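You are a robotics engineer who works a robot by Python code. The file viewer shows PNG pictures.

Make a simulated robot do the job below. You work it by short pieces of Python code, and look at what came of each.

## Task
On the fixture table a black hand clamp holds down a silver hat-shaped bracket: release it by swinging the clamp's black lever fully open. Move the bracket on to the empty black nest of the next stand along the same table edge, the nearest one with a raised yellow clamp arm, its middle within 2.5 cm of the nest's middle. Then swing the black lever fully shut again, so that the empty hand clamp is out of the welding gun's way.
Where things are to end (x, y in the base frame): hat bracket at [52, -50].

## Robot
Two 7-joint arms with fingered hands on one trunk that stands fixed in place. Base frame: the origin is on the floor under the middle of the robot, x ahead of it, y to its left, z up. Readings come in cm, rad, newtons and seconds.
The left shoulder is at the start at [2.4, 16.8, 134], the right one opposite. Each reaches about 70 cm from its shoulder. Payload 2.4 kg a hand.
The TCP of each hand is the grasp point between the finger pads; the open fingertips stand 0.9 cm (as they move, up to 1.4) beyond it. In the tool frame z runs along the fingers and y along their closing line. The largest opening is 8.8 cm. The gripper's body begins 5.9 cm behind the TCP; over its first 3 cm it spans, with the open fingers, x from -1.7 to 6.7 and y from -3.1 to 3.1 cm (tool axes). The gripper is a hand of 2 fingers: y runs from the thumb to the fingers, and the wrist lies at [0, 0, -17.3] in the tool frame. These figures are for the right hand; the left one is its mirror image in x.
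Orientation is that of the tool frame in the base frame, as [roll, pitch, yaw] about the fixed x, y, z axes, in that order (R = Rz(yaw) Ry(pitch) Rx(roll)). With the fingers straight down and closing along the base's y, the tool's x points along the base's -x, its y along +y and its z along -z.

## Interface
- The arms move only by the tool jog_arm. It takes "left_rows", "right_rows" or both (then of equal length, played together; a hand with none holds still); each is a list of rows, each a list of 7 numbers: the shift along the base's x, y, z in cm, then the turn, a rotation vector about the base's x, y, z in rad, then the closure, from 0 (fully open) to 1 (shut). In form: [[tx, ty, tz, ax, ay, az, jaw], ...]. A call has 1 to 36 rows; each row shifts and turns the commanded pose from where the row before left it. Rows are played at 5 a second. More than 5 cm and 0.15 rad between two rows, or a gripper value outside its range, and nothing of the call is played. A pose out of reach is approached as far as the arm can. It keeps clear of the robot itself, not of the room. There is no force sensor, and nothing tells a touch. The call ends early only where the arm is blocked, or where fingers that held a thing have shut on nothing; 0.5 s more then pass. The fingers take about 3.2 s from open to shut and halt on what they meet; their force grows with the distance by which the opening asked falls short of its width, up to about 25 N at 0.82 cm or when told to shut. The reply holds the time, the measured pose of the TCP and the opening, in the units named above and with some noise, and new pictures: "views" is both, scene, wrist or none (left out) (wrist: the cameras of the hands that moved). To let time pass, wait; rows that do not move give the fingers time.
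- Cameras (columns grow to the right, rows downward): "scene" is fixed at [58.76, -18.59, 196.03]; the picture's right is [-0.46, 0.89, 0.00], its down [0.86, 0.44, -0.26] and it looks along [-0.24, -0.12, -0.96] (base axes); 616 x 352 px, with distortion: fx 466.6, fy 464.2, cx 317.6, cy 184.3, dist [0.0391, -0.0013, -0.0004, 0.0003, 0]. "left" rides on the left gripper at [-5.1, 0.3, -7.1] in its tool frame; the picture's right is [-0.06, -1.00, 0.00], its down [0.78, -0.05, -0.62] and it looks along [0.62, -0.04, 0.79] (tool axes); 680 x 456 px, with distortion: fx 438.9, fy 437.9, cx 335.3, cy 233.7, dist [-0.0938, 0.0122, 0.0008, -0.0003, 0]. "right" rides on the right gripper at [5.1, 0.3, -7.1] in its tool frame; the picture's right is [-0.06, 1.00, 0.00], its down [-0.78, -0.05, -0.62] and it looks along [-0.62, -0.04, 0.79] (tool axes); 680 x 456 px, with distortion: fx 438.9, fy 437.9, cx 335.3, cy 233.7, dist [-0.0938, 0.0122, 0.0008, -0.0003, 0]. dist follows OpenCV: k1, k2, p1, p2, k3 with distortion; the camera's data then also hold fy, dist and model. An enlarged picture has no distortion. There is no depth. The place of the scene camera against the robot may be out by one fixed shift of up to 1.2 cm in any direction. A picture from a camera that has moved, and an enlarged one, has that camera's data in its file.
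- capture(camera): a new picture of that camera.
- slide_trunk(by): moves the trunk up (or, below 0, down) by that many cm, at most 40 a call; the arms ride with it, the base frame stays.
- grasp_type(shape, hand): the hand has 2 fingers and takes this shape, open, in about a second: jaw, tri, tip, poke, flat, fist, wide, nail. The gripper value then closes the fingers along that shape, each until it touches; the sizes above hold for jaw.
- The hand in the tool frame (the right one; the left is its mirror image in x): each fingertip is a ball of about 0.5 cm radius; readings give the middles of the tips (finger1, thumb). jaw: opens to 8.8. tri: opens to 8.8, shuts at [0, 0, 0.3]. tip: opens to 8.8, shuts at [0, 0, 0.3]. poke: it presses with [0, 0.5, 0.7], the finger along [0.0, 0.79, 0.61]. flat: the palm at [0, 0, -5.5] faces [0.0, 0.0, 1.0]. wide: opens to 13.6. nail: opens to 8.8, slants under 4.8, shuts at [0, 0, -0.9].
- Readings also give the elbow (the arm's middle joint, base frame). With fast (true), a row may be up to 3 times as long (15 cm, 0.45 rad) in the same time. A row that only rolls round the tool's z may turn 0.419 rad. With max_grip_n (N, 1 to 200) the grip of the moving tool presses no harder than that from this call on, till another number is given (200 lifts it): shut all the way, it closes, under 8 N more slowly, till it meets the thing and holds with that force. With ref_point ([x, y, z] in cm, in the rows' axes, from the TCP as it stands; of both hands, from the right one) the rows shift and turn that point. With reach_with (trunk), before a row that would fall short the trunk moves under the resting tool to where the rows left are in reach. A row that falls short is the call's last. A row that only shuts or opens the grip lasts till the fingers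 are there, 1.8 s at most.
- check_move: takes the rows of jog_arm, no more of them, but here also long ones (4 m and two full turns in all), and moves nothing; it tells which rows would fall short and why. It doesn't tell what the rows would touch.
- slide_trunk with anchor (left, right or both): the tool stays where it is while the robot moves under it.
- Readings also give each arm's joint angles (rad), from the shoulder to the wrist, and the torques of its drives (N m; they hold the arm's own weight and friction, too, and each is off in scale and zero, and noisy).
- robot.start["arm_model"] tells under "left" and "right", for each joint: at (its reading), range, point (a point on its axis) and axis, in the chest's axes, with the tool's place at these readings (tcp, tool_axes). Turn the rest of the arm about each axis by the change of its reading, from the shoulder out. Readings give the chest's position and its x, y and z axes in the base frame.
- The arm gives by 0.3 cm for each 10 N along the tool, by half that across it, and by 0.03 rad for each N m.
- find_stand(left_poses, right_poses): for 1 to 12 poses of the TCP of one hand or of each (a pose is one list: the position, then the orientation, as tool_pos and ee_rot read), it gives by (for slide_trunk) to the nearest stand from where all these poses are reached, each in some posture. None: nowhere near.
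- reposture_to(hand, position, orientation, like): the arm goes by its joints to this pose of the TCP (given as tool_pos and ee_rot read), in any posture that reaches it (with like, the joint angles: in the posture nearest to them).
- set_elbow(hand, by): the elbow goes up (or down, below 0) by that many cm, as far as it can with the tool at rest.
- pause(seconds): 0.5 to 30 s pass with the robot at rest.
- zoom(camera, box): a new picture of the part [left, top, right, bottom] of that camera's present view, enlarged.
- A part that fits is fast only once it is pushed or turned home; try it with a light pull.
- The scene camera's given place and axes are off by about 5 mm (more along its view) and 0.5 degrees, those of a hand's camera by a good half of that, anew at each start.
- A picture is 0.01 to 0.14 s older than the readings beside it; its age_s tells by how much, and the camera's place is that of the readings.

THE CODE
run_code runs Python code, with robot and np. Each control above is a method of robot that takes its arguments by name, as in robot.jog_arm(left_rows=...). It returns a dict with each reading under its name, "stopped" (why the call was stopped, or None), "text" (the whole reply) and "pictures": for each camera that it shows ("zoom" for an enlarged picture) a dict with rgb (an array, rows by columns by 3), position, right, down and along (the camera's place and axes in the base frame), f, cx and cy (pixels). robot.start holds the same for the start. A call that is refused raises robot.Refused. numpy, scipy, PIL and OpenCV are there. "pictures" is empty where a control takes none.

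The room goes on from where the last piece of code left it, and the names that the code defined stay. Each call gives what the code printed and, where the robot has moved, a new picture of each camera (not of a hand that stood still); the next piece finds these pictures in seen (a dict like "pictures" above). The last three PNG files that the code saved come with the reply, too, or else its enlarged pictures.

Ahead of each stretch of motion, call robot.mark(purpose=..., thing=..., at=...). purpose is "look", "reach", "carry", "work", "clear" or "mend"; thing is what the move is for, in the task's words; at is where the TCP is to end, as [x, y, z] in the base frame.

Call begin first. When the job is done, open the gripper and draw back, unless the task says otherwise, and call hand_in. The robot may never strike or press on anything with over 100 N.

Request:
begin()

```text
The code runs in /workdir/runs/start0.
t: 0.0
left_tool_pos: [35.79, -2.0, 129.97]
left_ee_rot: [3.141, -0.003, -3.141]
left_width: 8.77
left_shape: jaw
left_fingertips: [[-0.03, 4.85, 0.34], [0.03, -4.98, 0.26]]
left_joint angles: [1.829, 0.271, -1.389, 1.604, -1.325, 1.803, -0.188]
left_joint torques: [6.71, 1.41, 3.86, -2.1, 0.07, 0.06, 0.26]
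left_elbow: [28.39, 21.41, 140.69]
right_tool_pos: [29.27, -39.96, 138.94]
right_ee_rot: [3.139, 0.0, -3.141]
right_width: 8.78
right_shape: jaw
right_fingertips: [[-0.03, 4.91, 0.4], [0.0, -4.89, 0.29]]
right_joint angles: [0.058, 2.262, 0.061, 1.513, -0.883, 1.695, 1.566]
right_joint torques: [2.15, 6.75, 3.21, -2.15, 0.03, -0.02, 0.04]
right_elbow: [4.41, -37.75, 151.54]
trunk travel left (down, up): [-56.9, 28.1]
chest position: [0.81, -0.17, 134.04]
chest axes: [[0.9998, -0.0004, -0.0183], [0.0004, 1.0, 0.0014], [0.0183, -0.0014, 0.9998]]
at 0 s; pictures: scene, right, left
```

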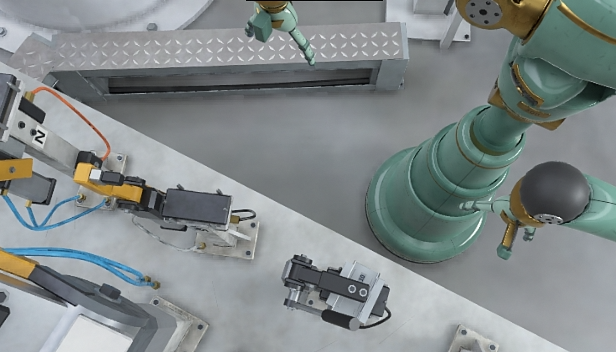

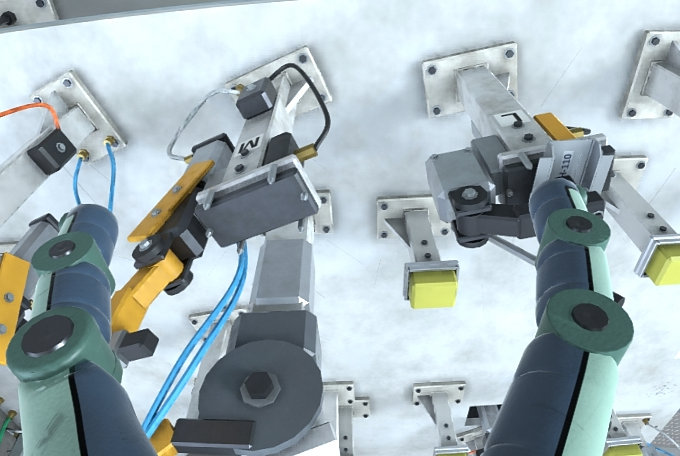

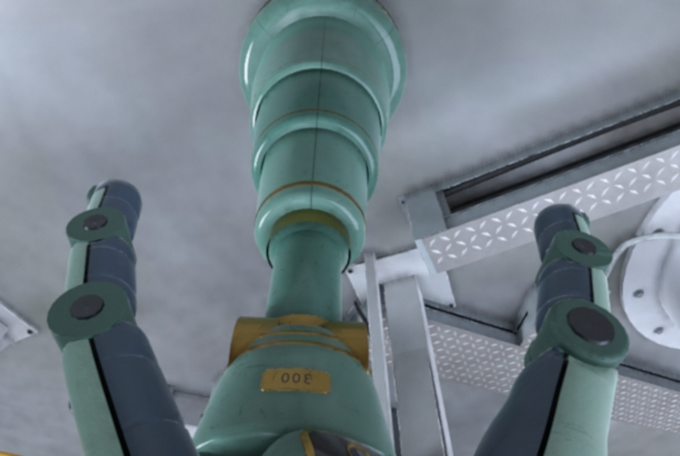

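```python
import json
from PIL import Image
print(robot.start.keys())
print(robot.start['arm_model'])
for k,p in robot.start['pictures'].items():
    print(k,{a:b for a,b in p.items() if a!='rgb'})
z1=robot.zoom(camera='scene',box=[270,240,410,345])
z2=robot.zoom(camera='scene',box=[130,170,270,275])
z3=robot.zoom(camera='right',box=[410,100,650,320])
for i,z in enumerate([z1,z2,z3]):
    p=z['pictures']['zoom']
    print({a:b for a,b in p.items() if a!='rgb'},p['rgb'].shape)
    Image.fromarray(p['rgb']).save(f'z{i}.png')
```

```text
dict_keys(['stopped', 'text', 't', 'left_tool_pos', 'left_ee_rot', 'left_width', 'left_shape', 'left_fingertips', 'left_joint angles', 'left_joint torques', 'left_elbow', 'right_tool_pos', 'right_ee_rot', 'right_width', 'right_shape', 'right_fingertips', 'right_joint angles', 'right_joint torques', 'right_elbow', 'trunk travel left (down, up)', 'chest position', 'chest axes', 'pictures', 'arm_model'])
{'left': {'at': [1.82841, 0.2707, -1.38946, 1.60343, -1.3247, 1.80258, -0.18815], 'range': [[-1.15192, 2.96706], [-0.40143, 2.56563], [-2.56563, 2.56563], [0.03491, 2.51327], [-2.86234, 2.86234], [-2.00713, 2.00713], [-3.00197, 3.00197]], 'point': [[1.63, 10.57, 0.02], [1.63, 16.97, 0.01], [9.18, 19.15, 2.02], [27.38, 21.61, 7.38], [31.37, 14.63, 9.96], [34.38, -1.59, 13.95], [34.49, -1.6, 8.45]], 'axis': [[0.0, -1.0, 0.0014], [-0.2575, 0.0014, 0.9663], [-0.9311, -0.2677, -0.2477], [0.2998, -0.1751, -0.9378], [-0.1772, 0.9557, -0.2351], [0.9822, 0.1869, 0.0194], [-0.0201, 0.0019, 0.9998]], 'slides': [False, False, False, False, False, False, False], 'tcp': [34.72, -1.63, -3.36], 'tool_axes': [[-0.9998, 0.0001, -0.0201], [0.0001, 1.0, -0.0019], [0.0201, -0.0019, -0.9998]]}, 'right': {'at': [0.05829, 2.26142, 0.06091, 1.51268, -0.88296, 1.69559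, 1.56504], 'range': [[-1.15192, 2.96706], [-0.40143, 2.56563], [-2.56563, 2.56563], [0.03491, 2.51327], [-2.86234, 2.86234], [-2.00713, 2.00713], [-3.00197, 3.00197]], 'point': [[1.63, -10.18, 0.05], [1.63, -16.59, 0.06], [1.31, -22.84, 5.23], [3.31, -37.3, 17.58], [10.94, -39.47, 20.46], [27.74, -39.57, 22.91], [27.85, -39.58, 17.41]], 'axis': [[0.0, -1.0, 0.0014], [-0.9981, -0.0001, -0.061], [-0.0389, -0.77, 0.6369], [-0.1076, 0.6369, 0.7634], [0.9895, -0.006, 0.1445], [0.0063, 1.0, -0.0017], [0.0202, -0.0018, -0.9998]], 'slides': [False, False, False, False, False, False, False], 'tcp': [28.09, -39.6, 5.61], 'tool_axes': [[-0.9998, 0.0004, -0.0202], [0.0005, 1.0, -0.0018], [0.0202, -0.0018, -0.9998]]}}
scene {'position': array([ 58.76, -18.59, 196.03]), 'right': array([-0.455 ,  0.8905,  0.    ]), 'down': array([ 0.8589,  0.4388, -0.2642]), 'along': array([-0.2352, -0.1202, -0.9645]), 'f': 466.6, 'cx': 317.6, 'cy': 184.3, 'fy': 464.2, 'dist': array([ 0.0391, -0.0013, -0.0004,  0.0003,  0.    ]), 'model': 'radial', 'age_s': 0.032}
right {'position': array([ 24.26, -39.76, 145.8 ]), 'right': array([6.28e-02, 9.98e-01, 5.00e-04]), 'down': array([ 0.7848, -0.0497,  0.6177]), 'along': array([ 0.6165, -0.0384, -0.7864]), 'f': 438.9, 'cx': 335.3, 'cy': 233.7, 'fy': 437.9, 'dist': array([-0.0938,  0.0122,  0.0008, -0.0003,  0.    ]), 'model': 'radial', 'age_s': 0.041}
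left {'position': array([ 40.86,  -1.72, 137.05]), 'right': array([ 0.0627, -0.998 , -0.0031]), 'down': array([-0.7831, -0.0511,  0.6199]), 'along': array([-0.6188, -0.0364, -0.7847]), 'f': 438.9, 'cx': 335.3, 'cy': 233.7, 'fy': 437.9, 'dist': array([-0.0938,  0.0122,  0.0008, -0.0003,  0.    ]), 'model': 'radial', 'age_s': 0.031}
{'position': array([ 58.76, -18.59, 196.03]), 'right': array([-0.455 ,  0.8905,  0.    ]), 'down': array([ 0.8589,  0.4388, -0.2642]), 'along': array([-0.2352, -0.1202, -0.9645]), 'f': 1569.8, 'cx': 232.8, 'cy': -188.2, 'age_s': 0.032} (353, 616, 3)
{'position': array([ 58.76, -18.59, 196.03]), 'right': array([-0.455 ,  0.8905,  0.    ]), 'down': array([ 0.8589,  0.4388, -0.2642]), 'along': array([-0.2352, -0.1202, -0.9645]), 'f': 1562.4, 'cx': 699.7, 'cy': 48.0, 'age_s': 0.032} (353, 616, 3)
{'position': array([ 24.26, -39.76, 145.8 ]), 'right': array([6.28e-02, 9.98e-01, 5.00e-04]), 'down': array([ 0.7848, -0.0497,  0.6177]), 'along': array([ 0.6165, -0.0384, -0.7864]), 'f': 854.8, 'cx': -59.0, 'cy': 277.9, 'age_s': 0.041} (455, 680, 3)
at 0 s; pictures: z0.png, z1.png, z2.png
```

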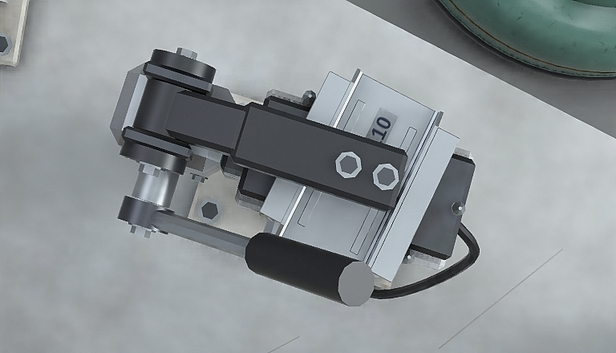

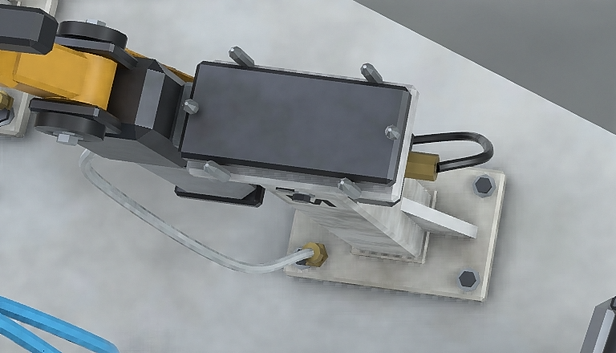

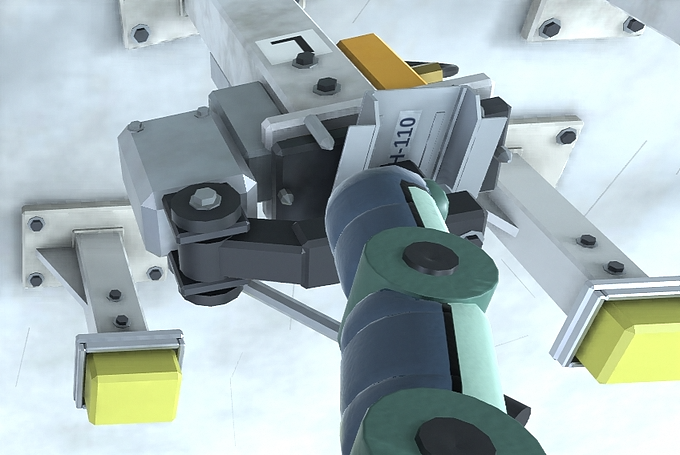

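```python
import cv2
from scipy.spatial.transform import Rotation as Rot
def ray(p,u,v):
    fy=p.get('fy',p['f'])
    if 'dist' in p and p['dist'] is not None:
        K=np.array([[p['f'],0,p['cx']],[0,fy,p['cy']],[0,0,1]])
        x,y=cv2.undistortPoints(np.array([[[u,v]]],float),K,np.array(p['dist']))[0,0]
    else:
        x,y=(u-p['cx'])/p['f'],(v-p['cy'])/fy
    d=np.array(p['right'])*x+np.array(p['down'])*y+np.array(p['along'])
    return np.array(p['position'],float),d/np.linalg.norm(d)
def proj(p,P):
    P=np.atleast_2d(np.array(P,float))-np.array(p['position'])
    c=np.stack([P@p['right'],P@p['down'],P@p['along']],1)
    fy=p.get('fy',p['f'])
    K=np.array([[p['f'],0,p['cx']],[0,fy,p['cy']],[0,0,1]])
    d=np.array(p['dist']) if 'dist' in p else np.zeros(5)
    return cv2.projectPoints(c,np.zeros(3),np.zeros(3),K,d)[0][:,0]
def tri(*rs):
    A=np.zeros((3,3));b=np.zeros(3)
    for o,d in rs:
        M=np.eye(3)-np.outer(d,d);A+=M;b+=M@o
    P=np.linalg.solve(A,b)
    return P,[float(np.linalg.norm(np.cross(P-o,d))) for o,d in rs]
def atz(r,z):
    o,d=r;return o+d*(z-o[2])/d[2]
def zm(cam,box,name,sc=2):
    p=robot.zoom(camera=cam,box=box)['pictures']['zoom']
    im=Image.fromarray(p['rgb']);im=im.resize((im.width*sc,im.height*sc),Image.LANCZOS);im.save(name+'.png')
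    q=dict(p);q['f']=p['f']*sc;q['cx']=(p['cx']+.5)*sc-.5;q['cy']=(p['cy']+.5)*sc-.5;q['rgb']=np.array(im)
    if 'fy' in q:q['fy']*=sc
    return q
np.set_printoptions(precision=3,suppress=True)
S0=robot.start['pictures']
A1=zm('scene',[280,250,400,335],'a1')
A2=zm('right',[420,120,640,290],'a2')
A3=zm('right',[150,120,350,270],'a3')
```

```text
at 0 s; pictures: a1.png, a2.png, a3.png
```

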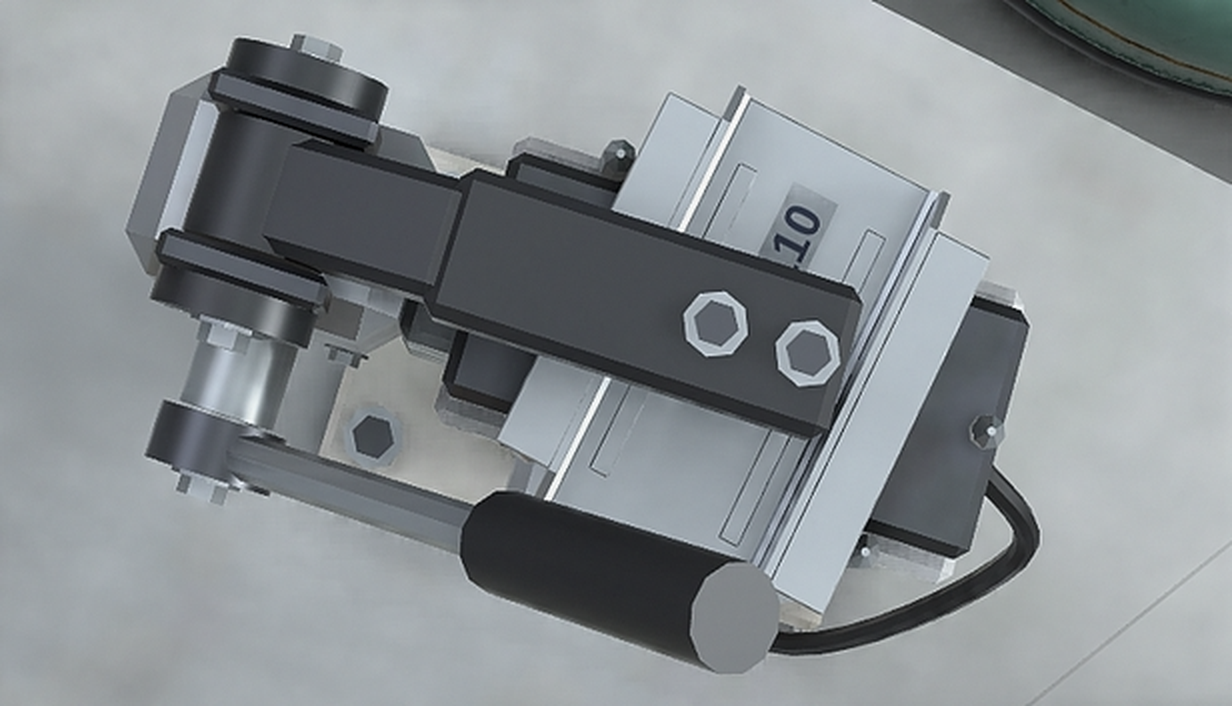

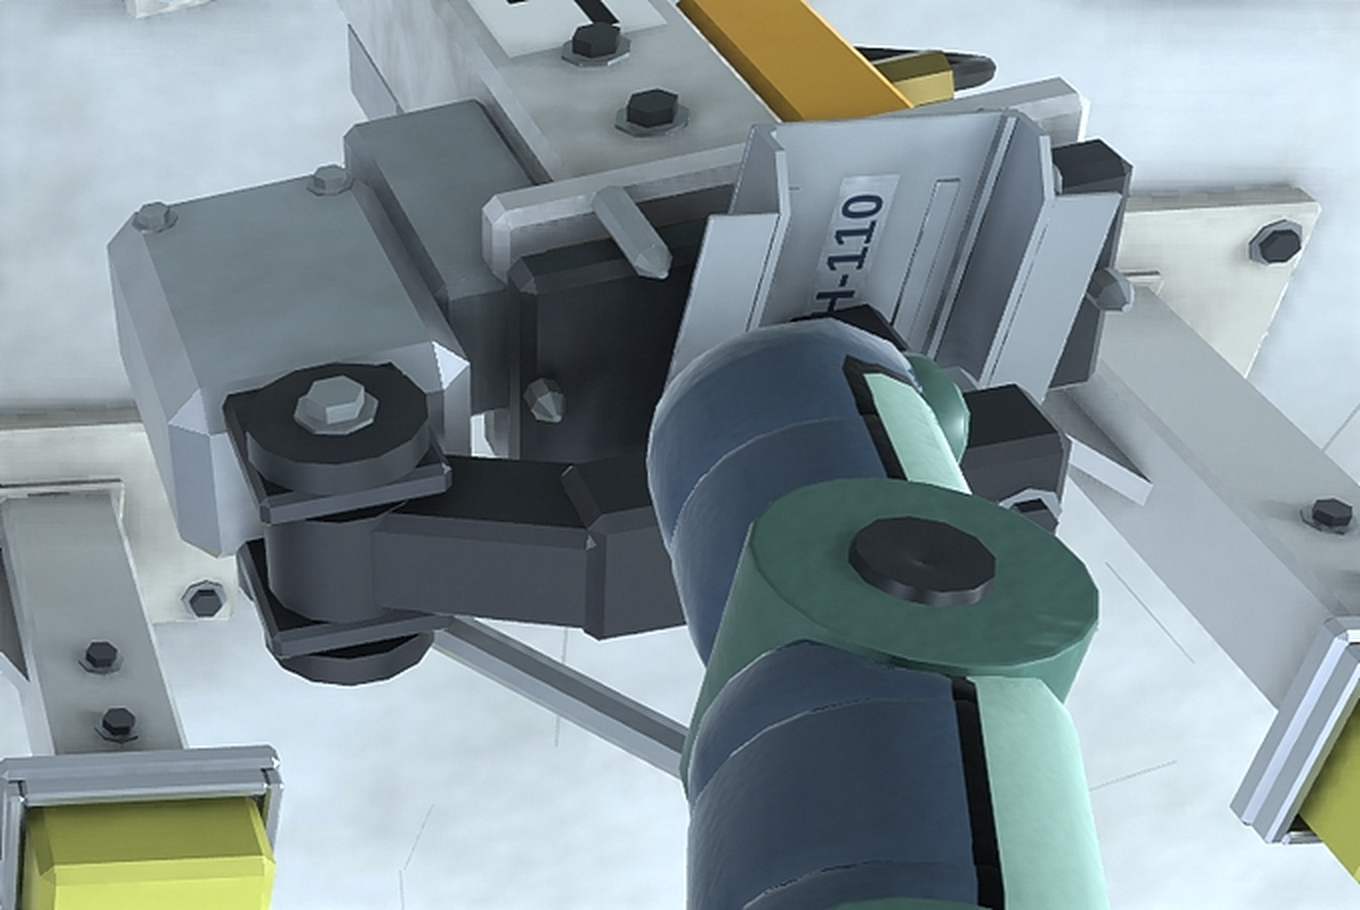

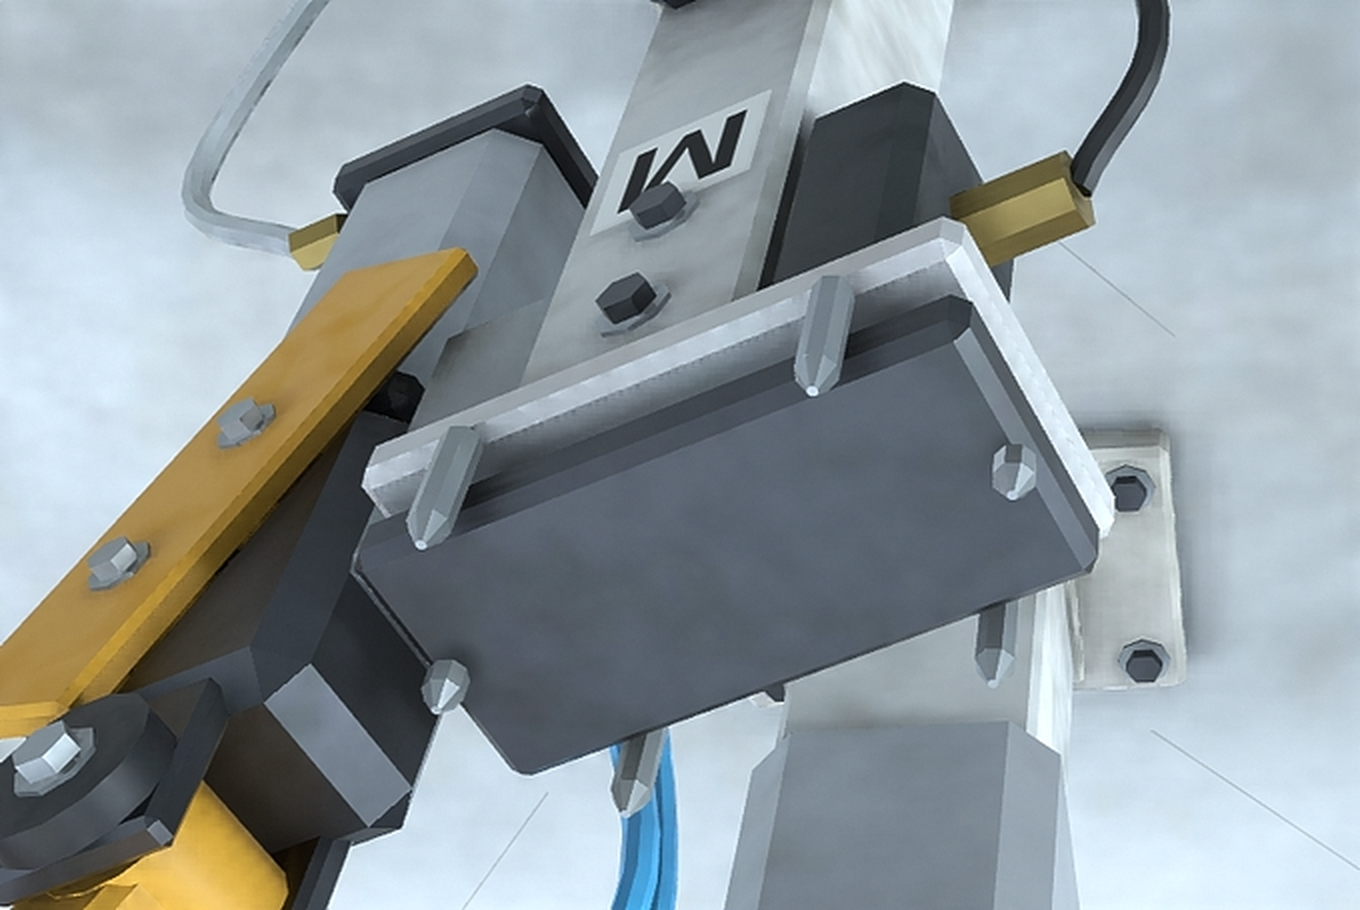

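```python
A4=zm('scene',[140,175,260,245],'a4')
A5=zm('right',[480,220,680,360],'a5')
prs={'pin near':((621,153),(655,276)),
'bolt hub near':((318,42),(333,400)),
'flangeL corner':((670,93),(710,215)),
'flangeR corner':((990,258),(1120,194)),
'wallL top':((742,88),(780,150)),
'wallR top':((945,193),(1048,140)),
'bolt arm':((808,353),(1030,515)),
'arm knee far':((432,289),(590,634)),
'arm knee near':((468,185),(592,540)),
'nest pin R':((990,431),(1125,296)),
}
for k,(a,b) in prs.items():
    print(k,*tri(ray(A1,*a),ray(A2,*b)))
```

```text
pin near [ 49.653 -18.775 102.907] [0.5406748713053949, 0.5406748713053916]
bolt hub near [ 50.78  -26.221 105.457] [0.546582490872591, 0.5465824908725895]
flangeL corner [ 47.898 -18.295 103.527] [0.4628928216802683, 0.46289282168025414]
flangeR corner [ 47.933  -9.876 103.578] [0.40319386754032754, 0.4031938675403176]
wallL top [ 46.905 -16.782 102.702] [0.4372658932574805, 0.43726589325748205]
wallR top [ 46.947 -11.373 102.902] [0.37582496628309353, 0.37582496628309414]
bolt arm [ 52.189 -13.06  109.017] [0.3430050734631067, 0.3430050734631037]
arm knee far [ 54.757 -21.183 108.939] [0.5185795462700221, 0.5185795462700106]
arm knee near [ 52.389 -21.519 108.739] [0.540050673489311, 0.5400506734893002]
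nest pin R [ 51.332  -8.017 102.244] [0.32972422701581927, 0.329724227015832]
at 0 s; pictures: a4.png, a5.png
```

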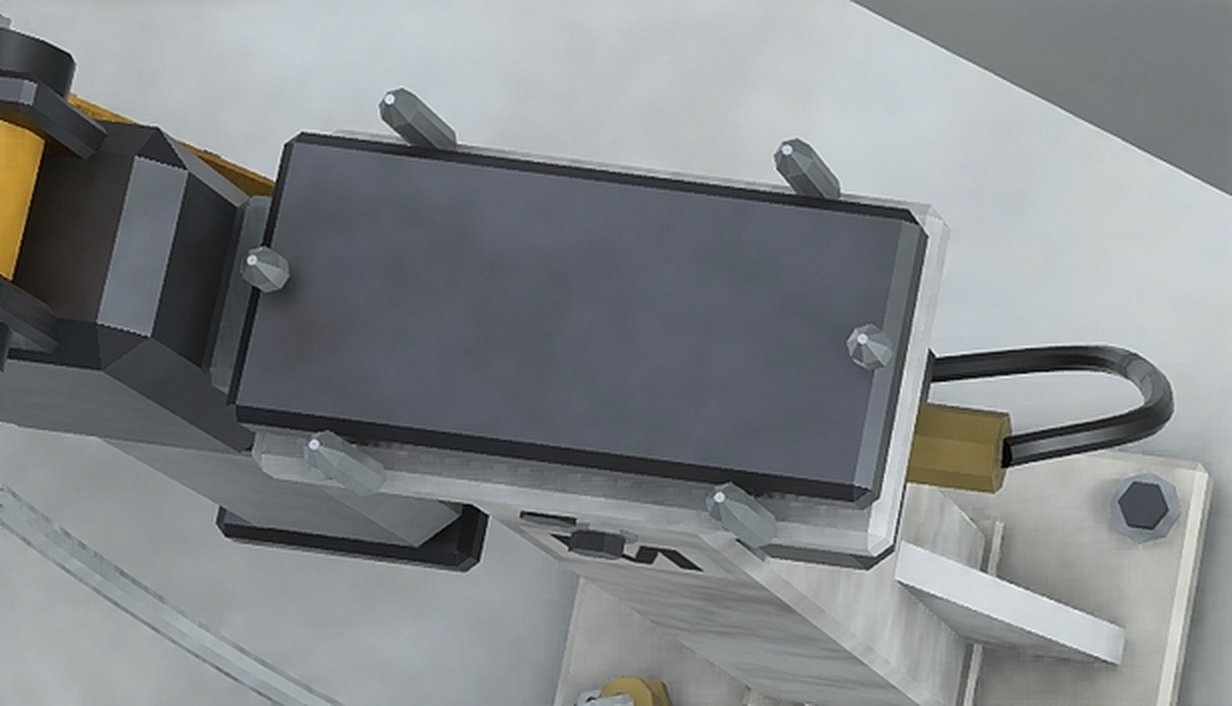

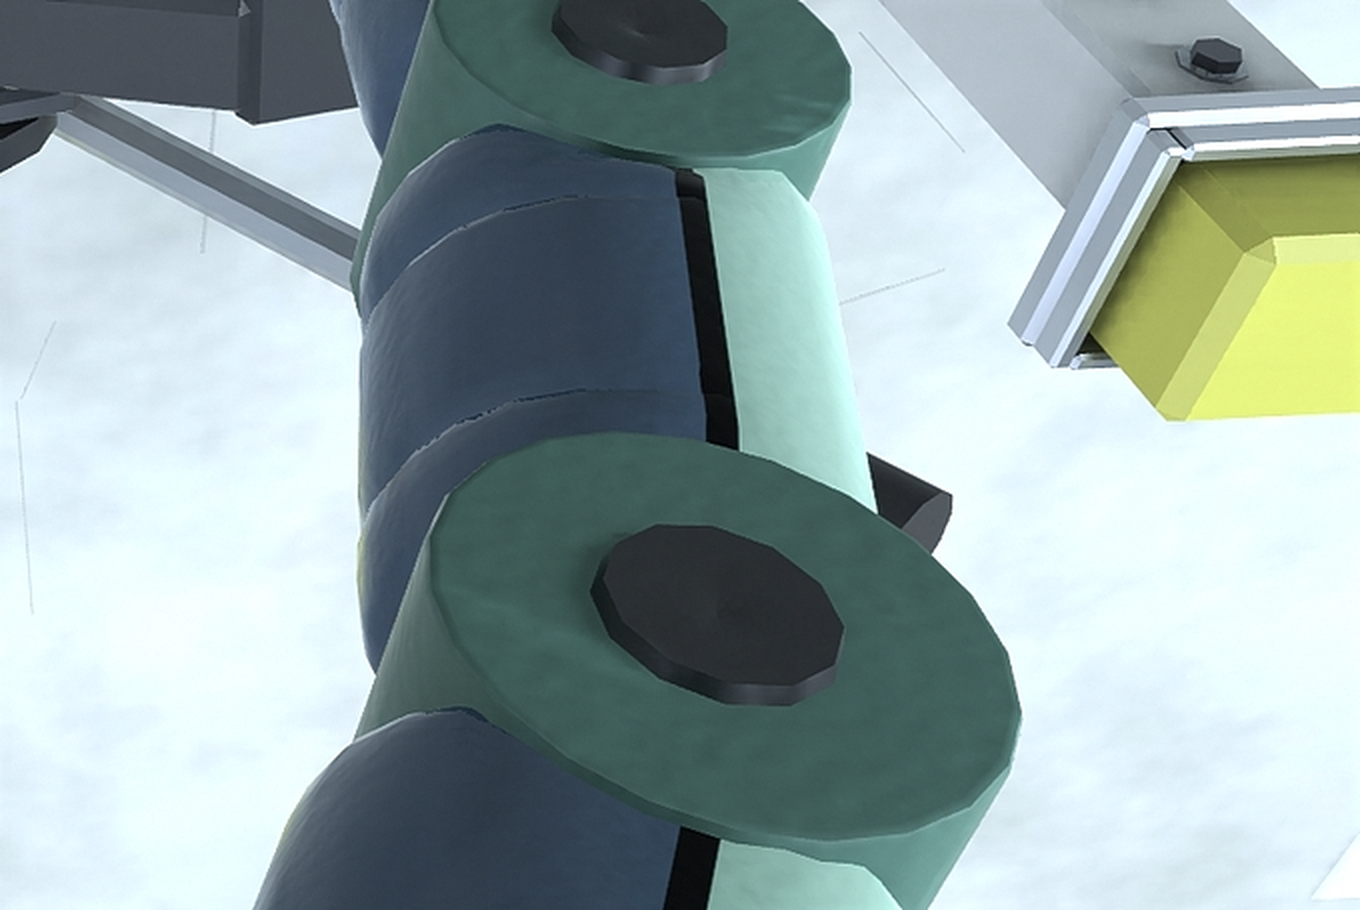

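```python
prsM={'pin nL':((388,99),(421,546)),'pin nR':((787,149),(812,391)),'pin L':((251,260),(438,710)),'pin R':((856,346),(1014,495)),
'pin fL':((314,443),(626,813)),'pin fR':((719,496),(993,684)),
'top nL':((292,145),(362,570)),'top nR':((905,222),(955,339)),'top fR':((857,486),(1085,568)),'top fL':((238,403),(525,772))}
for k,(a,b) in prsM.items():
    print(k,*tri(ray(A4,*a),ray(A3,*b)))
print('lever tip',tri(ray(A1,735,617),ray(A5,925,530)))
for z in [99,100,101,102,103,104,105]:
    print(z,'lever hub',atz(ray(A1,205,480),z),'far hub bolt',atz(ray(A1,225,335),z))
print(tri(ray(S0['scene'],250,249),ray(S0['right'],327,98)))
print(tri(ray(S0['scene'],253,225),ray(S0['right'],303,58)))
```

```text
pin nL [ 49.767 -54.605 107.739] [0.5864574661097379, 0.5864574661097487]
pin nR [ 47.142 -47.24  107.454] [0.6038556987664789, 0.6038556987664626]
pin L [ 53.719 -55.378 107.403] [0.5594823680643437, 0.5594823680643461]
pin R [ 49.904 -44.164 106.827] [0.5399782893095549, 0.5399782893095799]
pin fL [ 56.281 -52.294 107.605] [0.559622272188247, 0.5596222721882609]
pin fR [ 53.696 -44.899 107.416] [0.5711118824182765, 0.5711118824182811]
top nL [ 51.274 -56.439 106.2  ] [0.6027858386199165, 0.6027858386199111]
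top nR [ 47.194 -44.906 105.841] [0.6078640615314536, 0.6078640615314553]
top fR [ 52.238 -43.074 105.862] [0.6003167843432965, 0.6003167843433017]
top fL [ 56.227 -54.528 106.281] [0.5540677093841905, 0.5540677093841941]
lever tip (array([ 57.897, -12.551, 116.546]), [0.20761676020176267, 0.2076167602017613])
99 lever hub [ 60.533 -23.812  99.   ] far hub bolt [ 57.287 -24.981  99.   ]
100 lever hub [ 60.515 -23.758 100.   ] far hub bolt [ 57.302 -24.915 100.   ]
101 lever hub [ 60.496 -23.704 101.   ] far hub bolt [ 57.317 -24.849 101.   ]
102 lever hub [ 60.478 -23.651 102.   ] far hub bolt [ 57.333 -24.783 102.   ]
103 lever hub [ 60.46  -23.597 103.   ] far hub bolt [ 57.348 -24.718 103.   ]
104 lever hub [ 60.442 -23.543 104.   ] far hub bolt [ 57.363 -24.652 104.   ]
105 lever hub [ 60.423 -23.489 105.   ] far hub bolt [ 57.378 -24.586 105.   ]
(array([ 52.628, -42.605,  70.209]), [0.4096134645766542, 0.40961346457664444])
(array([ 46.247, -46.145,  66.614]), [0.7177676604784753, 0.7177676604784745])
at 0 s; pictures: none, as the robot has not moved
```

```python
from scipy.optimize import least_squares
def hitplane(r,P0,n):
    o,d=r;return o+d*((P0-o)@n)/(d@n)
# clamp direction from arm edges in scene
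a=atz(ray(A1,432,289),109);b=atz(ray(A1,822,422),109);print(a,b,np.degrees(np.arctan2(*(b-a)[1::-1])))
a=atz(ray(A1,468,185),109);b=atz(ray(A1,858,315),109);print(a,b,np.degrees(np.arctan2(*(b-a)[1::-1])))
yaw=np.radians(8.4);ax=np.array([np.cos(yaw),np.sin(yaw),0]);uu=np.array([-np.sin(yaw),np.cos(yaw),0])
tip=atz(ray(A1,735,617),116.5);print(tip,tip@ax)
for z in [100,102,104]:
    h=atz(ray(A1,212,445),z);print(h,h@ax,h@uu)
for px in [(450,633),(680,756)]:
    p=hitplane(ray(A2,*px),tip,ax);print(p,p@uu)
p=hitplane(ray(A5,925,530),tip,ax);print(p,p@uu)
for k,px in {'fl nL':(670,93),'fl nR':(990,258),'fl fL':(498,440),'fl fR':(820,613)}.items(): print(k,atz(ray(A1,*px),103.55))
AM=robot.start['arm_model']['right']
q0=np.array(AM['at']);PTS=np.array(AM['point']);AXS=np.array(AM['axis']);RNG=np.array(AM['range'])
AXS=AXS/np.linalg.norm(AXS,axis=1)[:,None]
def fk(q,cp=None,ca=None):
    cp=np.array(robot.start['chest position'] if cp is None else cp);ca=np.array(robot.start['chest axes'] if ca is None else ca).T
    R=np.eye(3);t=np.zeros(3);js=[]
    for i in range(7):
        js.append(cp+ca@(R@PTS[i]+t))
        Ri=Rot.from_rotvec(AXS[i]*(q[i]-q0[i])).as_matrix()
        t=R@(PTS[i]-Ri@PTS[i])+t;R=R@Ri
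    return cp+ca@(R@np.array(AM['tcp'])+t),ca@R@np.array(AM['tool_axes']).T,np.array(js)
print(fk(q0))
q=q0.copy();
for e in [0.035,0.2,0.4,0.6,0.8,1.0]:
    q[3]=e;j=fk(q)[2];print(e,np.linalg.norm(j[5]-j[1]))
A6=zm('right',[60,130,300,400],'a6',1)
A7=zm('scene',[0,120,280,280],'a7',2)
```

```text
[ 54.498 -20.734 109.   ] [ 53.159 -11.882 109.   ] 98.60204714117576
[ 52.13  -21.049 109.   ] [ 50.744 -12.161 109.   ] 98.85950397206881
[ 57.774 -12.379 116.5  ] 55.346293140050456
[ 59.721 -23.989 100.   ] 55.576156912200965 -32.455938351581906
[ 59.701 -23.877 102.   ] 55.572778840176156 -32.34177554988509
[ 59.681 -23.764 104.   ] 55.56940076815135 -32.22761274818827
[ 59.253 -22.394 103.566] -30.80993917481633
[ 58.738 -18.905 108.861] -27.282333435870846
[ 57.845 -12.858 116.681] -21.170063347539116
fl nL [ 47.628 -17.92  103.55 ]
fl nR [ 47.659  -9.568 103.55 ]
fl fL [ 56.579 -17.956 103.55 ]
fl fR [ 56.651  -9.676 103.55 ]
(array([ 28.981, -39.789, 139.079]), array([[-1.   ,  0.001,  0.002],
       [ 0.001,  1.   , -0.   ],
       [-0.002, -0.   , -1.   ]]), array([[  2.437, -10.351, 134.046],
       [  2.434, -16.761, 134.047],
       [  2.206, -23.018, 139.213],
       [  4.426, -37.496, 151.504],
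       [ 12.106, -39.673, 154.24 ],
       [ 28.948, -39.783, 156.382],
       [ 28.957, -39.786, 150.881]]))
0.035 52.083258177064316
0.2 52.28454306706155
0.4 52.05248513302328
0.6 51.30114669614193
0.8 50.03807105415494
1.0 48.27594739439589
at 0 s; pictures: a6.png, a7.png
```

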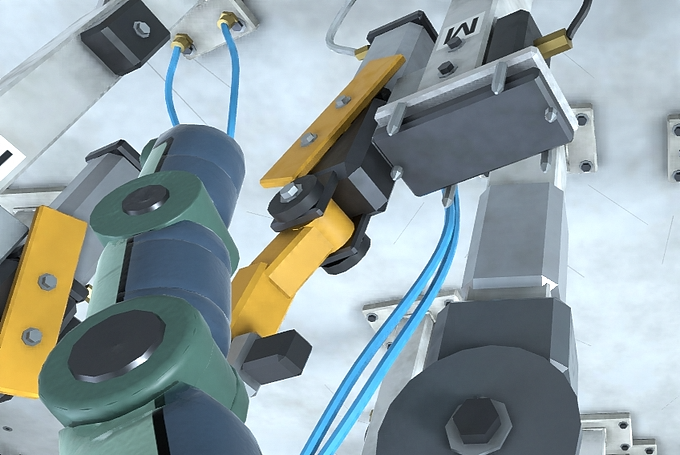

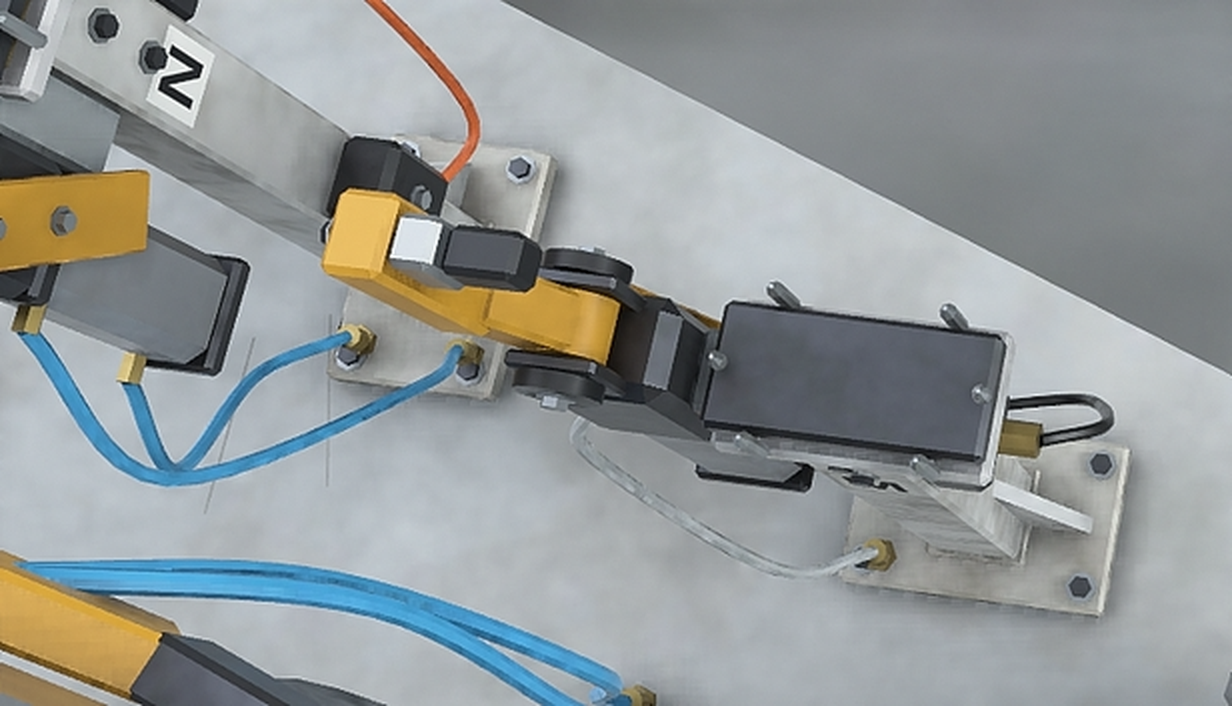

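```python
H1=zm('scene',[220,0,350,75],'h1',2)
H2=zm('scene',[440,170,600,270],'h2',2)
for k,px in {'pin nL':(621,153),'pin fR':(865,551),'pin R':(990,431)}.items():
    p=atz(ray(A1,*px),102.6);d=p-np.array([52.13,-13.78,0]);print(k,p,d@uu,d@ax)
hub=np.array([59.7,-23.9,101.2]);Z=np.array([0,0,1.])
def lev(th,a,r=16.5,b=0):
    th,a,b=np.radians([th,a,b])
    rad=np.cos(th)*uu+np.sin(th)*Z;tan=-np.sin(th)*uu+np.cos(th)*Z
    f=np.cos(b)*ax+np.sin(b)*tan
    z=np.cos(a)*f-np.sin(a)*rad;x=np.sin(a)*f+np.cos(a)*rad
    return hub+r*rad,np.stack([x,np.cross(z,x),z],1)
def brk(yaw,e):
    yaw,e=np.radians([yaw,e]);f=np.array([np.cos(yaw),np.sin(yaw),0])
    z=np.cos(e)*f-np.sin(e)*Z;x=np.sin(e)*f+np.cos(e)*Z
    return np.stack([x,np.cross(z,x),z],1)
def pose(p,R): return [float(v) for v in list(p)+list(Rot.from_matrix(R).as_euler('xyz'))]
for a in [10,20,30,45]:
    for th in [125,140,155,170]:
        r=robot.find_stand(right_poses=[pose(*lev(t,a)) for t in [54,90,th]])
        print(a,th,r['text'][:200].replace('\n',' | '))
for yw in [19,14,10,0,-71]:
    for e in [25,35,45,60]:
        r=robot.find_stand(right_poses=[pose([51.7,-49.7,108.3],brk(yw,e))])
        print(yw,e,r['text'][:200].replace('\n',' | '))
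```

```text
pin nL [ 49.316 -18.327 102.6  ] -4.087453118953065 -3.4484148289815426
pin fR [ 54.912  -9.25  102.6  ] 4.075061121829659 3.414142063086968
pin R [ 51.145  -7.806 102.6  ] 6.054291204547204 -0.10160915642315924
10 125 by: -20.0
10 140 by: -20.0
10 155 by: -30.0
10 170 by: -30.0
20 125 by: -10.0
20 140 by: None
20 155 by: None
20 170 by: None
30 125 by: None
30 140 by: None
30 155 by: None
30 170 by: None
45 125 by: None
45 140 by: None
45 155 by: None
45 170 by: None
19 25 by: None
19 35 by: None
19 45 by: None
19 60 by: None
14 25 by: -20.0
14 35 by: None
14 45 by: None
14 60 by: None
10 25 by: -20.0
10 35 by: -20.0
10 45 by: None
10 60 by: None
0 25 by: -20.0
0 35 by: -20.0
0 45 by: -10.0
0 60 by: None
-71 25 by: -20.0
-71 35 by: -20.0
-71 45 by: -20.0
-71 60 by: None
at 0 s; pictures: scene, h1.png, h2.png
```

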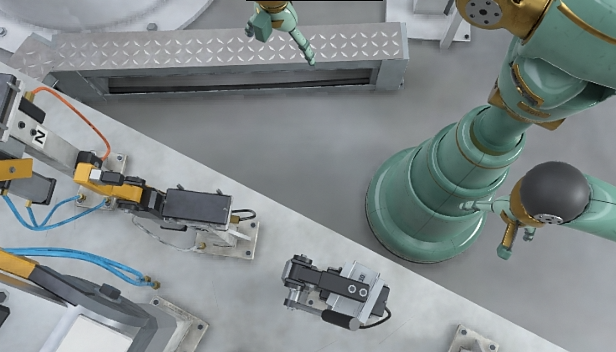

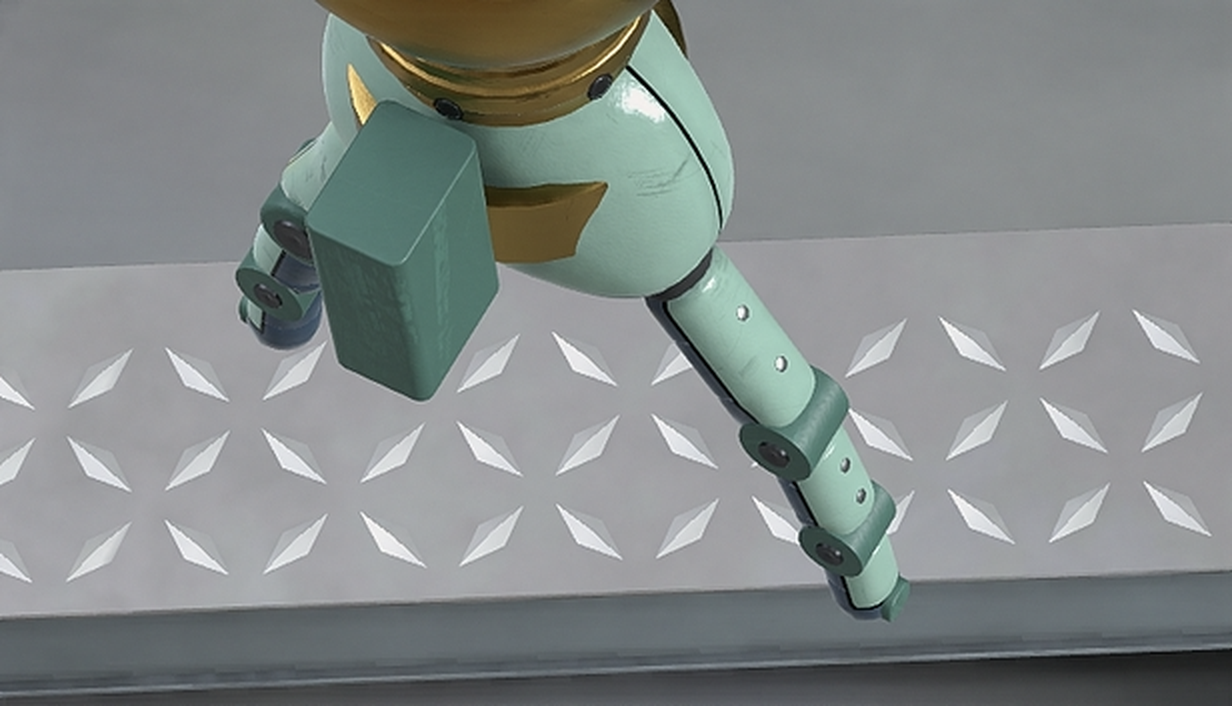

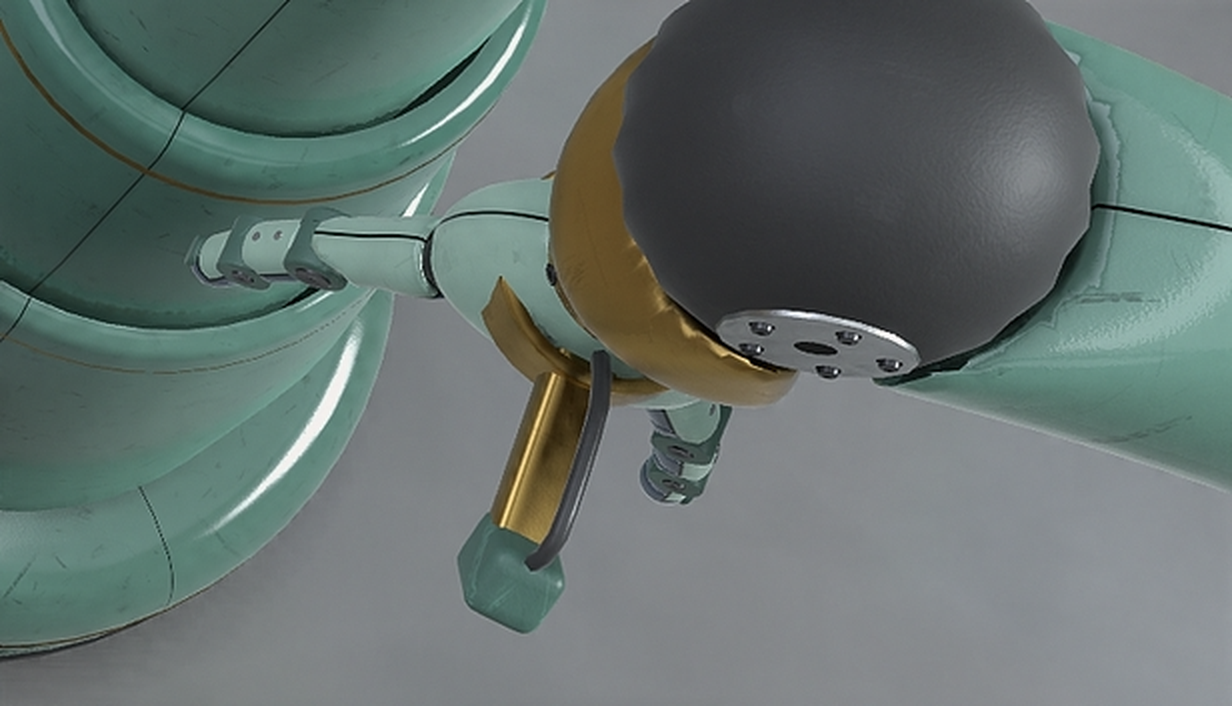

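```python
def TR(r,h='right'): return np.array(r[h+'_tool_pos'],float),Rot.from_euler('xyz',r[h+'_ee_rot']).as_matrix()
p0,R0=TR(robot.start)
for px in [(579,223),(590,316),(62,249),(47,333)]:
    P=hitplane(ray(S0['right'],*px),p0+R0[:,0]*0.7,R0[:,0]);print(px,R0.T@(P-p0))
for px in [(528,200),(537,260),(535,320),(535,352),(485,450),(117,225),(115,290),(120,385),(150,450),(555,178),(90,204)]:
    P=hitplane(ray(S0['right'],*px),p0,R0[:,0]);print(px,R0.T@(P-p0))
for z in [147,149,151]:
    print(z,[ (R0.T@(atz(ray(H1,*px),z)-p0)).round(1) for px in [(385,100),(472,138),(403,263),(306,215)]])
for z in [143,145,147]:
    print(z,[ (R0.T@(atz(ray(H1,*px),z)-p0)).round(1) for px in [(497,288),(428,400),(338,362)]])
for t in [[0,4.9,.3],[0,-4.9,.3],[0,0,-5.9],[0,0,-9],[5.1,.3,-7.1]]: print(t,proj(H1,p0+R0@np.array(t)))
pl,Rl=TR(robot.start,'left')
for t in [[0,4.9,.3],[0,-4.9,.3],[0,0,-5.9],[0,0,-17.3],[-5.1,.3,-7.1],[4,0,-7]]: print(t,proj(H2,pl+Rl@np.array(t)))
```

```text
(579, 223) [ 0.7    3.842 -1.389]
(590, 316) [ 0.7    3.159 -3.297]
(62, 249) [ 0.7   -4.688 -1.414]
(47, 333) [ 0.7   -3.975 -3.234]
(528, 200) [0.    3.742 0.321]
(537, 260) [ 0.     3.285 -1.45 ]
(535, 320) [ 0.     2.802 -2.731]
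(535, 352) [ 0.     2.612 -3.286]
(485, 450) [-0.     1.603 -4.588]
(117, 225) [ 0.    -4.611  0.178]
(115, 290) [ 0.    -3.868 -1.727]
(120, 385) [-0.    -3.05  -3.588]
(150, 450) [ 0.    -2.326 -4.496]
(555, 178) [-0.     4.608  1.101]
(90, 204) [ 0.    -5.623  1.048]
147 [array([-1.3, -0.8, -8.1]), array([-1.2,  0.5, -8.1]), array([-3.2,  0.6, -8.1]), array([-3.2, -0.9, -8.1])]
149 [array([ -2.4,   0.1, -10.1]), array([ -2.4,   1.3, -10.1]), array([ -4.3,   1.4, -10.1]), array([ -4.3,   0.1, -10.1])]
151 [array([ -3.6,   1. , -12.1]), array([ -3.5,   2.2, -12.1]), array([ -5.4,   2.3, -12.1]), array([ -5.3,   1. , -12.1])]
143 [array([-0.9,  0.2, -4.1]), array([-2.8,  0.2, -4.1]), array([-2.8, -1.2, -4.1])]
145 [array([-1.9,  1. , -6.1]), array([-3.8,  1. , -6.1]), array([-3.8, -0.3, -6.1])]
147 [array([-3. ,  1.8, -8.1]), array([-4.8,  1.8, -8.1]), array([-4.9,  0.5, -8.1])]
[0, 4.9, 0.3] [[837.909 545.682]]
[0, -4.9, 0.3] [[249.735 277.929]]
[0, 0, -5.9] [[501.178 151.719]]
[0, 0, -9] [[478.016   1.532]]
[5.1, 0.3, -7.1] [[ 695.146 -191.228]]
[0, 4.9, 0.3] [[661.939 456.927]]
[0, -4.9, 0.3] [[214.417 243.075]]
[0, 0, -5.9] [[555.472 286.285]]
[0, 0, -17.3] [[848.614 131.968]]
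[-5.1, 0.3, -7.1] [[495.53  527.845]]
[4, 0, -7] [[655.813  86.658]]
at 0 s; pictures: none, as the robot has not moved
```

```python
def ik(p,R,qs,cp=None,ca=None,w=0.3):
    mid=RNG.mean(1);half=(RNG[:,1]-RNG[:,0])/2
    def f(q):
        P,Rm,_=fk(q,cp,ca)
        return np.r_[P-p,20*Rot.from_matrix(Rm@R.T).as_rotvec(),w*(q-qs),0.12*((q-mid)/half)**3]
    s=least_squares(f,np.clip(qs,RNG[:,0]+1e-3,RNG[:,1]-1e-3),bounds=(RNG[:,0],RNG[:,1]))
    return s.x,np.linalg.norm(s.fun[:6])
cp=np.array(robot.start['chest position'])-[0,0,14]
pg,Rg=lev(54,15);ppre=pg-8*Rg[:,2]+[0,0,2]
rv=Rot.from_matrix(Rg@R0.T).as_rotvec();print(pg,ppre,rv,np.linalg.norm(rv))
for name,v in [('short',rv),('long',rv*(1-2*np.pi/np.linalg.norm(rv)))]:
    q=q0.copy();print(name)
    for i,s in enumerate(np.linspace(0,1,25)):
        R=Rot.from_rotvec(v*s).as_matrix()@R0;p=(p0-[0,0,14])*(1-s)+ppre*s
        q,e=ik(p,R,q,cp)
        if i%4==0:print(round(s,2),q,round(e,2),fk(q,cp)[2][3],R[:,2])
    for th in [54,70,90,110,130,145,160]:
        q,e=ik(*lev(th,15),q,cp);print(' th',th,q,round(e,2),fk(q,cp)[2][3],fk(q,cp)[2][5])
```

```text
[ 58.283 -14.306 114.549] [ 50.461 -14.23  118.224] [ 1.626 -0.549 -2.019] 2.6498016332438423
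short
0.0 [ 0.039  2.259  0.069  1.497 -0.884  1.695  1.557] 0.0 [  4.754 -37.531 137.422] [-0.     0.003 -1.   ]
0.17 [-0.022  2.211  0.121  1.506 -0.685  1.526  1.935] 0.0 [  5.764 -38.251 136.348] [ 0.134  0.249 -0.959]
0.33 [-0.013  2.15   0.115  1.635 -0.574  1.212  2.308] 0.0 [  5.59  -39.223 135.018] [ 0.332  0.418 -0.845]
0.5 [-0.005  2.162  0.043  1.836 -0.485  0.739  2.633] 0.0 [  5.488 -39.143 135.158] [ 0.556  0.476 -0.681]
0.67 [-0.121  2.305  0.023  2.036 -0.218  0.142  2.793] 0.0 [  7.619 -36.792 137.668] [ 0.763  0.413 -0.497]
0.83 [-0.421  2.333  0.323  2.146  0.197 -0.469  2.742] 0.0 [ 12.954 -35.727 136.427] [ 0.913  0.24  -0.329]
1.0 [-0.882  2.427  0.805  2.072  0.321 -1.053  2.908] 0.0 [ 20.602 -32.979 132.113] [ 0.978 -0.009 -0.209]
 th 54 [-1.126  2.555  0.873  1.667  0.236 -0.863  2.917] 0.0 [ 24.707 -29.974 128.294] [ 41.361 -14.143 118.176]
 th 70 [-1.12   2.398  0.96   1.626  0.32  -0.655  2.968] 0.0 [ 22.52  -33.412 127.661] [ 42.117 -19.241 120.916]
 th 90 [-1.147  2.259  1.025  1.495  0.5   -0.364  3.002] 0.0 [ 20.424 -36.155 126.289] [ 43.164 -26.339 122.181]
 th 110 [-1.131  2.234  0.884  1.282  0.854 -0.004  3.002] 0.01 [ 19.849 -36.76  126.003] [ 44.206 -33.429 120.907]
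 th 130 [-1.075  2.417  0.315  1.089  1.55   0.509  3.002] 1.31 [ 22.085 -34.061 127.343] [ 44.329 -38.534 116.591]
 th 145 [-1.152  2.367  0.338  1.11   1.737  0.58   3.002] 3.89 [ 21.807 -35.027 125.498] [ 43.054 -39.523 112.897]
 th 160 [-1.152  2.334  0.309  1.211  1.941  0.612  3.002] 7.0 [ 21.207 -35.723 125.214] [ 41.328 -39.227 110.611]
long
0.0 [ 0.039  2.259  0.069  1.497 -0.884  1.695  1.557] 0.0 [  4.754 -37.531 137.422] [-0.     0.003 -1.   ]
0.17 [-0.172  2.406  0.281  1.681 -1.116  1.639  1.387] 0.0 [  8.853 -34.338 139.757] [-0.036 -0.375 -0.926]
0.33 [-0.359  2.51   0.491  1.855 -1.426  1.645  1.256] 0.0 [ 12.959 -31.671 140.185] [ 0.107 -0.676 -0.729]
0.5 [-0.547  2.566  0.664  2.009 -1.8    1.703  1.064] 0.0 [ 16.841 -30.068 138.862] [ 0.378 -0.792 -0.48 ]
0.67 [-0.711  2.566  0.756  2.125 -2.225  1.708  0.732] 0.0 [ 19.662 -29.907 136.449] [ 0.681 -0.683 -0.265]
0.83 [-0.768  2.548  0.713  2.166 -2.597  1.475  0.332] 0.0 [ 20.436 -30.403 135.164] [ 0.908 -0.387 -0.163]
1.0 [-0.808  2.489  0.701  2.073 -2.824  1.025 -0.134] 0.0 [ 20.4   -31.772 133.852] [ 0.978 -0.009 -0.209]
 th 54 [-1.112  2.566  0.867  1.662 -2.862  0.858 -0.244] 0.43 [ 24.71  -29.734 128.659] [ 41.462 -13.955 118.62 ]
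 th 70 [-1.099  2.409  0.926  1.626 -2.829  0.649 -0.141] 0.0 [ 22.524 -33.208 128.083] [ 42.117 -19.239 120.917]
 th 90 [-1.106  2.276  0.958  1.495 -2.687  0.349 -0.054] 0.0 [ 20.449 -35.892 126.987] [ 43.164 -26.336 122.182]
 th 110 [-1.129  2.235  0.881  1.282 -2.487  0.003  0.062] 0.01 [ 19.855 -36.743 126.039] [ 44.21  -33.432 120.914]
 th 130 [-1.152  2.367  0.492  0.976 -1.999 -0.471  0.173] 0.03 [ 21.995 -34.744 125.764] [ 45.113 -39.662 117.295]
 th 145 [-1.152  2.531  0.008  0.944 -1.47  -0.778  0.298] 2.17 [ 23.903 -32.242 126.221] [ 43.986 -41.806 114.578]
 th 160 [-1.152  2.49   0.001  1.033 -1.386 -0.801  0.414] 5.27 [ 23.28  -33.169 125.955] [ 42.216 -42.365 112.271]
at 0 s; pictures: none, as the robot has not moved
```

```python
rng=np.random.default_rng(0)
sols=[]
for k in range(60):
    q=rng.uniform(RNG[:,0],RNG[:,1])
    for _ in range(3): q,e=ik(ppre,Rg,q,cp,w=0.02)
    if e<0.05 and not any(np.abs(q-s).max()<0.25 for s in sols): sols.append(q)
for s in sols:
    print('START',s,fk(s,cp)[2][3]);q=s
    for th in [54,70,90,110,130,145,160]:
        q,e=ik(*lev(th,15),q,cp)
        if th in(54,90,130,160):print('   th',th,q,round(e,2),fk(q,cp)[2][3])
```

```text
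START [ 1.639  0.892 -1.564  2.073 -2.853  1.205 -0.756] [ 21.514 -36.089 121.061]
   th 54 [ 1.964  0.619 -2.169  1.661 -2.862  0.876 -0.34 ] 0.45 [ 24.705 -30.593 127.209]
   th 90 [ 1.924  0.906 -2.002  1.495 -2.578  0.392 -0.267] 0.0 [ 20.401 -36.509 125.13 ]
   th 130 [ 1.904  0.855 -2.391  0.975 -2.322 -0.383  0.315] 0.01 [ 21.264 -35.93  124.124]
   th 160 [ 1.407  0.647 -2.276  0.218 -2.23  -0.865  0.917] 1.16 [ 24.578 -31.398 114.213]
START [-1.016  2.349  0.981  2.072  0.321 -1.095  2.763] [ 20.89  -34.425 129.323]
   th 54 [-1.152  2.538  0.914  1.667  0.235 -0.87   2.879] 0.01 [ 24.703 -30.316 127.732]
   th 90 [-1.152  2.257  1.034  1.495  0.506 -0.366  2.992] 0.0 [ 20.421 -36.185 126.202]
   th 130 [-1.075  2.417  0.315  1.089  1.55   0.509  3.002] 1.31 [ 22.085 -34.061 127.343]
   th 160 [-1.152  2.334  0.309  1.211  1.941  0.612  3.002] 7.0 [ 21.207 -35.723 125.214]
START [-0.905  2.411  0.837  2.073 -2.82   1.061 -0.262] [ 20.661 -33.288 131.593]
   th 54 [-1.112  2.566  0.867  1.662 -2.862  0.858 -0.244] 0.43 [ 24.712 -29.733 128.655]
   th 90 [-1.106  2.276  0.959  1.495 -2.687  0.349 -0.054] 0.0 [ 20.449 -35.893 126.985]
   th 130 [-1.152  2.367  0.492  0.976 -1.999 -0.471  0.173] 0.03 [ 21.995 -34.744 125.764]
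   th 160 [-1.152  2.49   0.001  1.033 -1.386 -0.801  0.414] 5.27 [ 23.28  -33.169 125.955]
START [ 0.805  0.459 -0.465  2.072  0.085 -1.367  1.546] [ 21.749 -27.647 104.329]
   th 54 [ 0.866  0.377 -0.513  1.667  0.038 -1.05   1.534] 0.0 [ 23.28  -25.462 104.935]
   th 90 [ 0.916  0.456 -0.179  1.495  0.56  -1.007  1.593] 0.0 [ 23.299 -28.232 106.943]
   th 130 [ 0.993  0.476  0.156  0.974  1.072 -0.969  1.453] 0.01 [ 23.705 -29.553 108.977]
   th 160 [ 1.212  0.529  0.391  0.217  1.344 -0.958  1.164] 1.16 [ 24.592 -31.323 114.079]
at 0 s; pictures: none, as the robot has not moved
```

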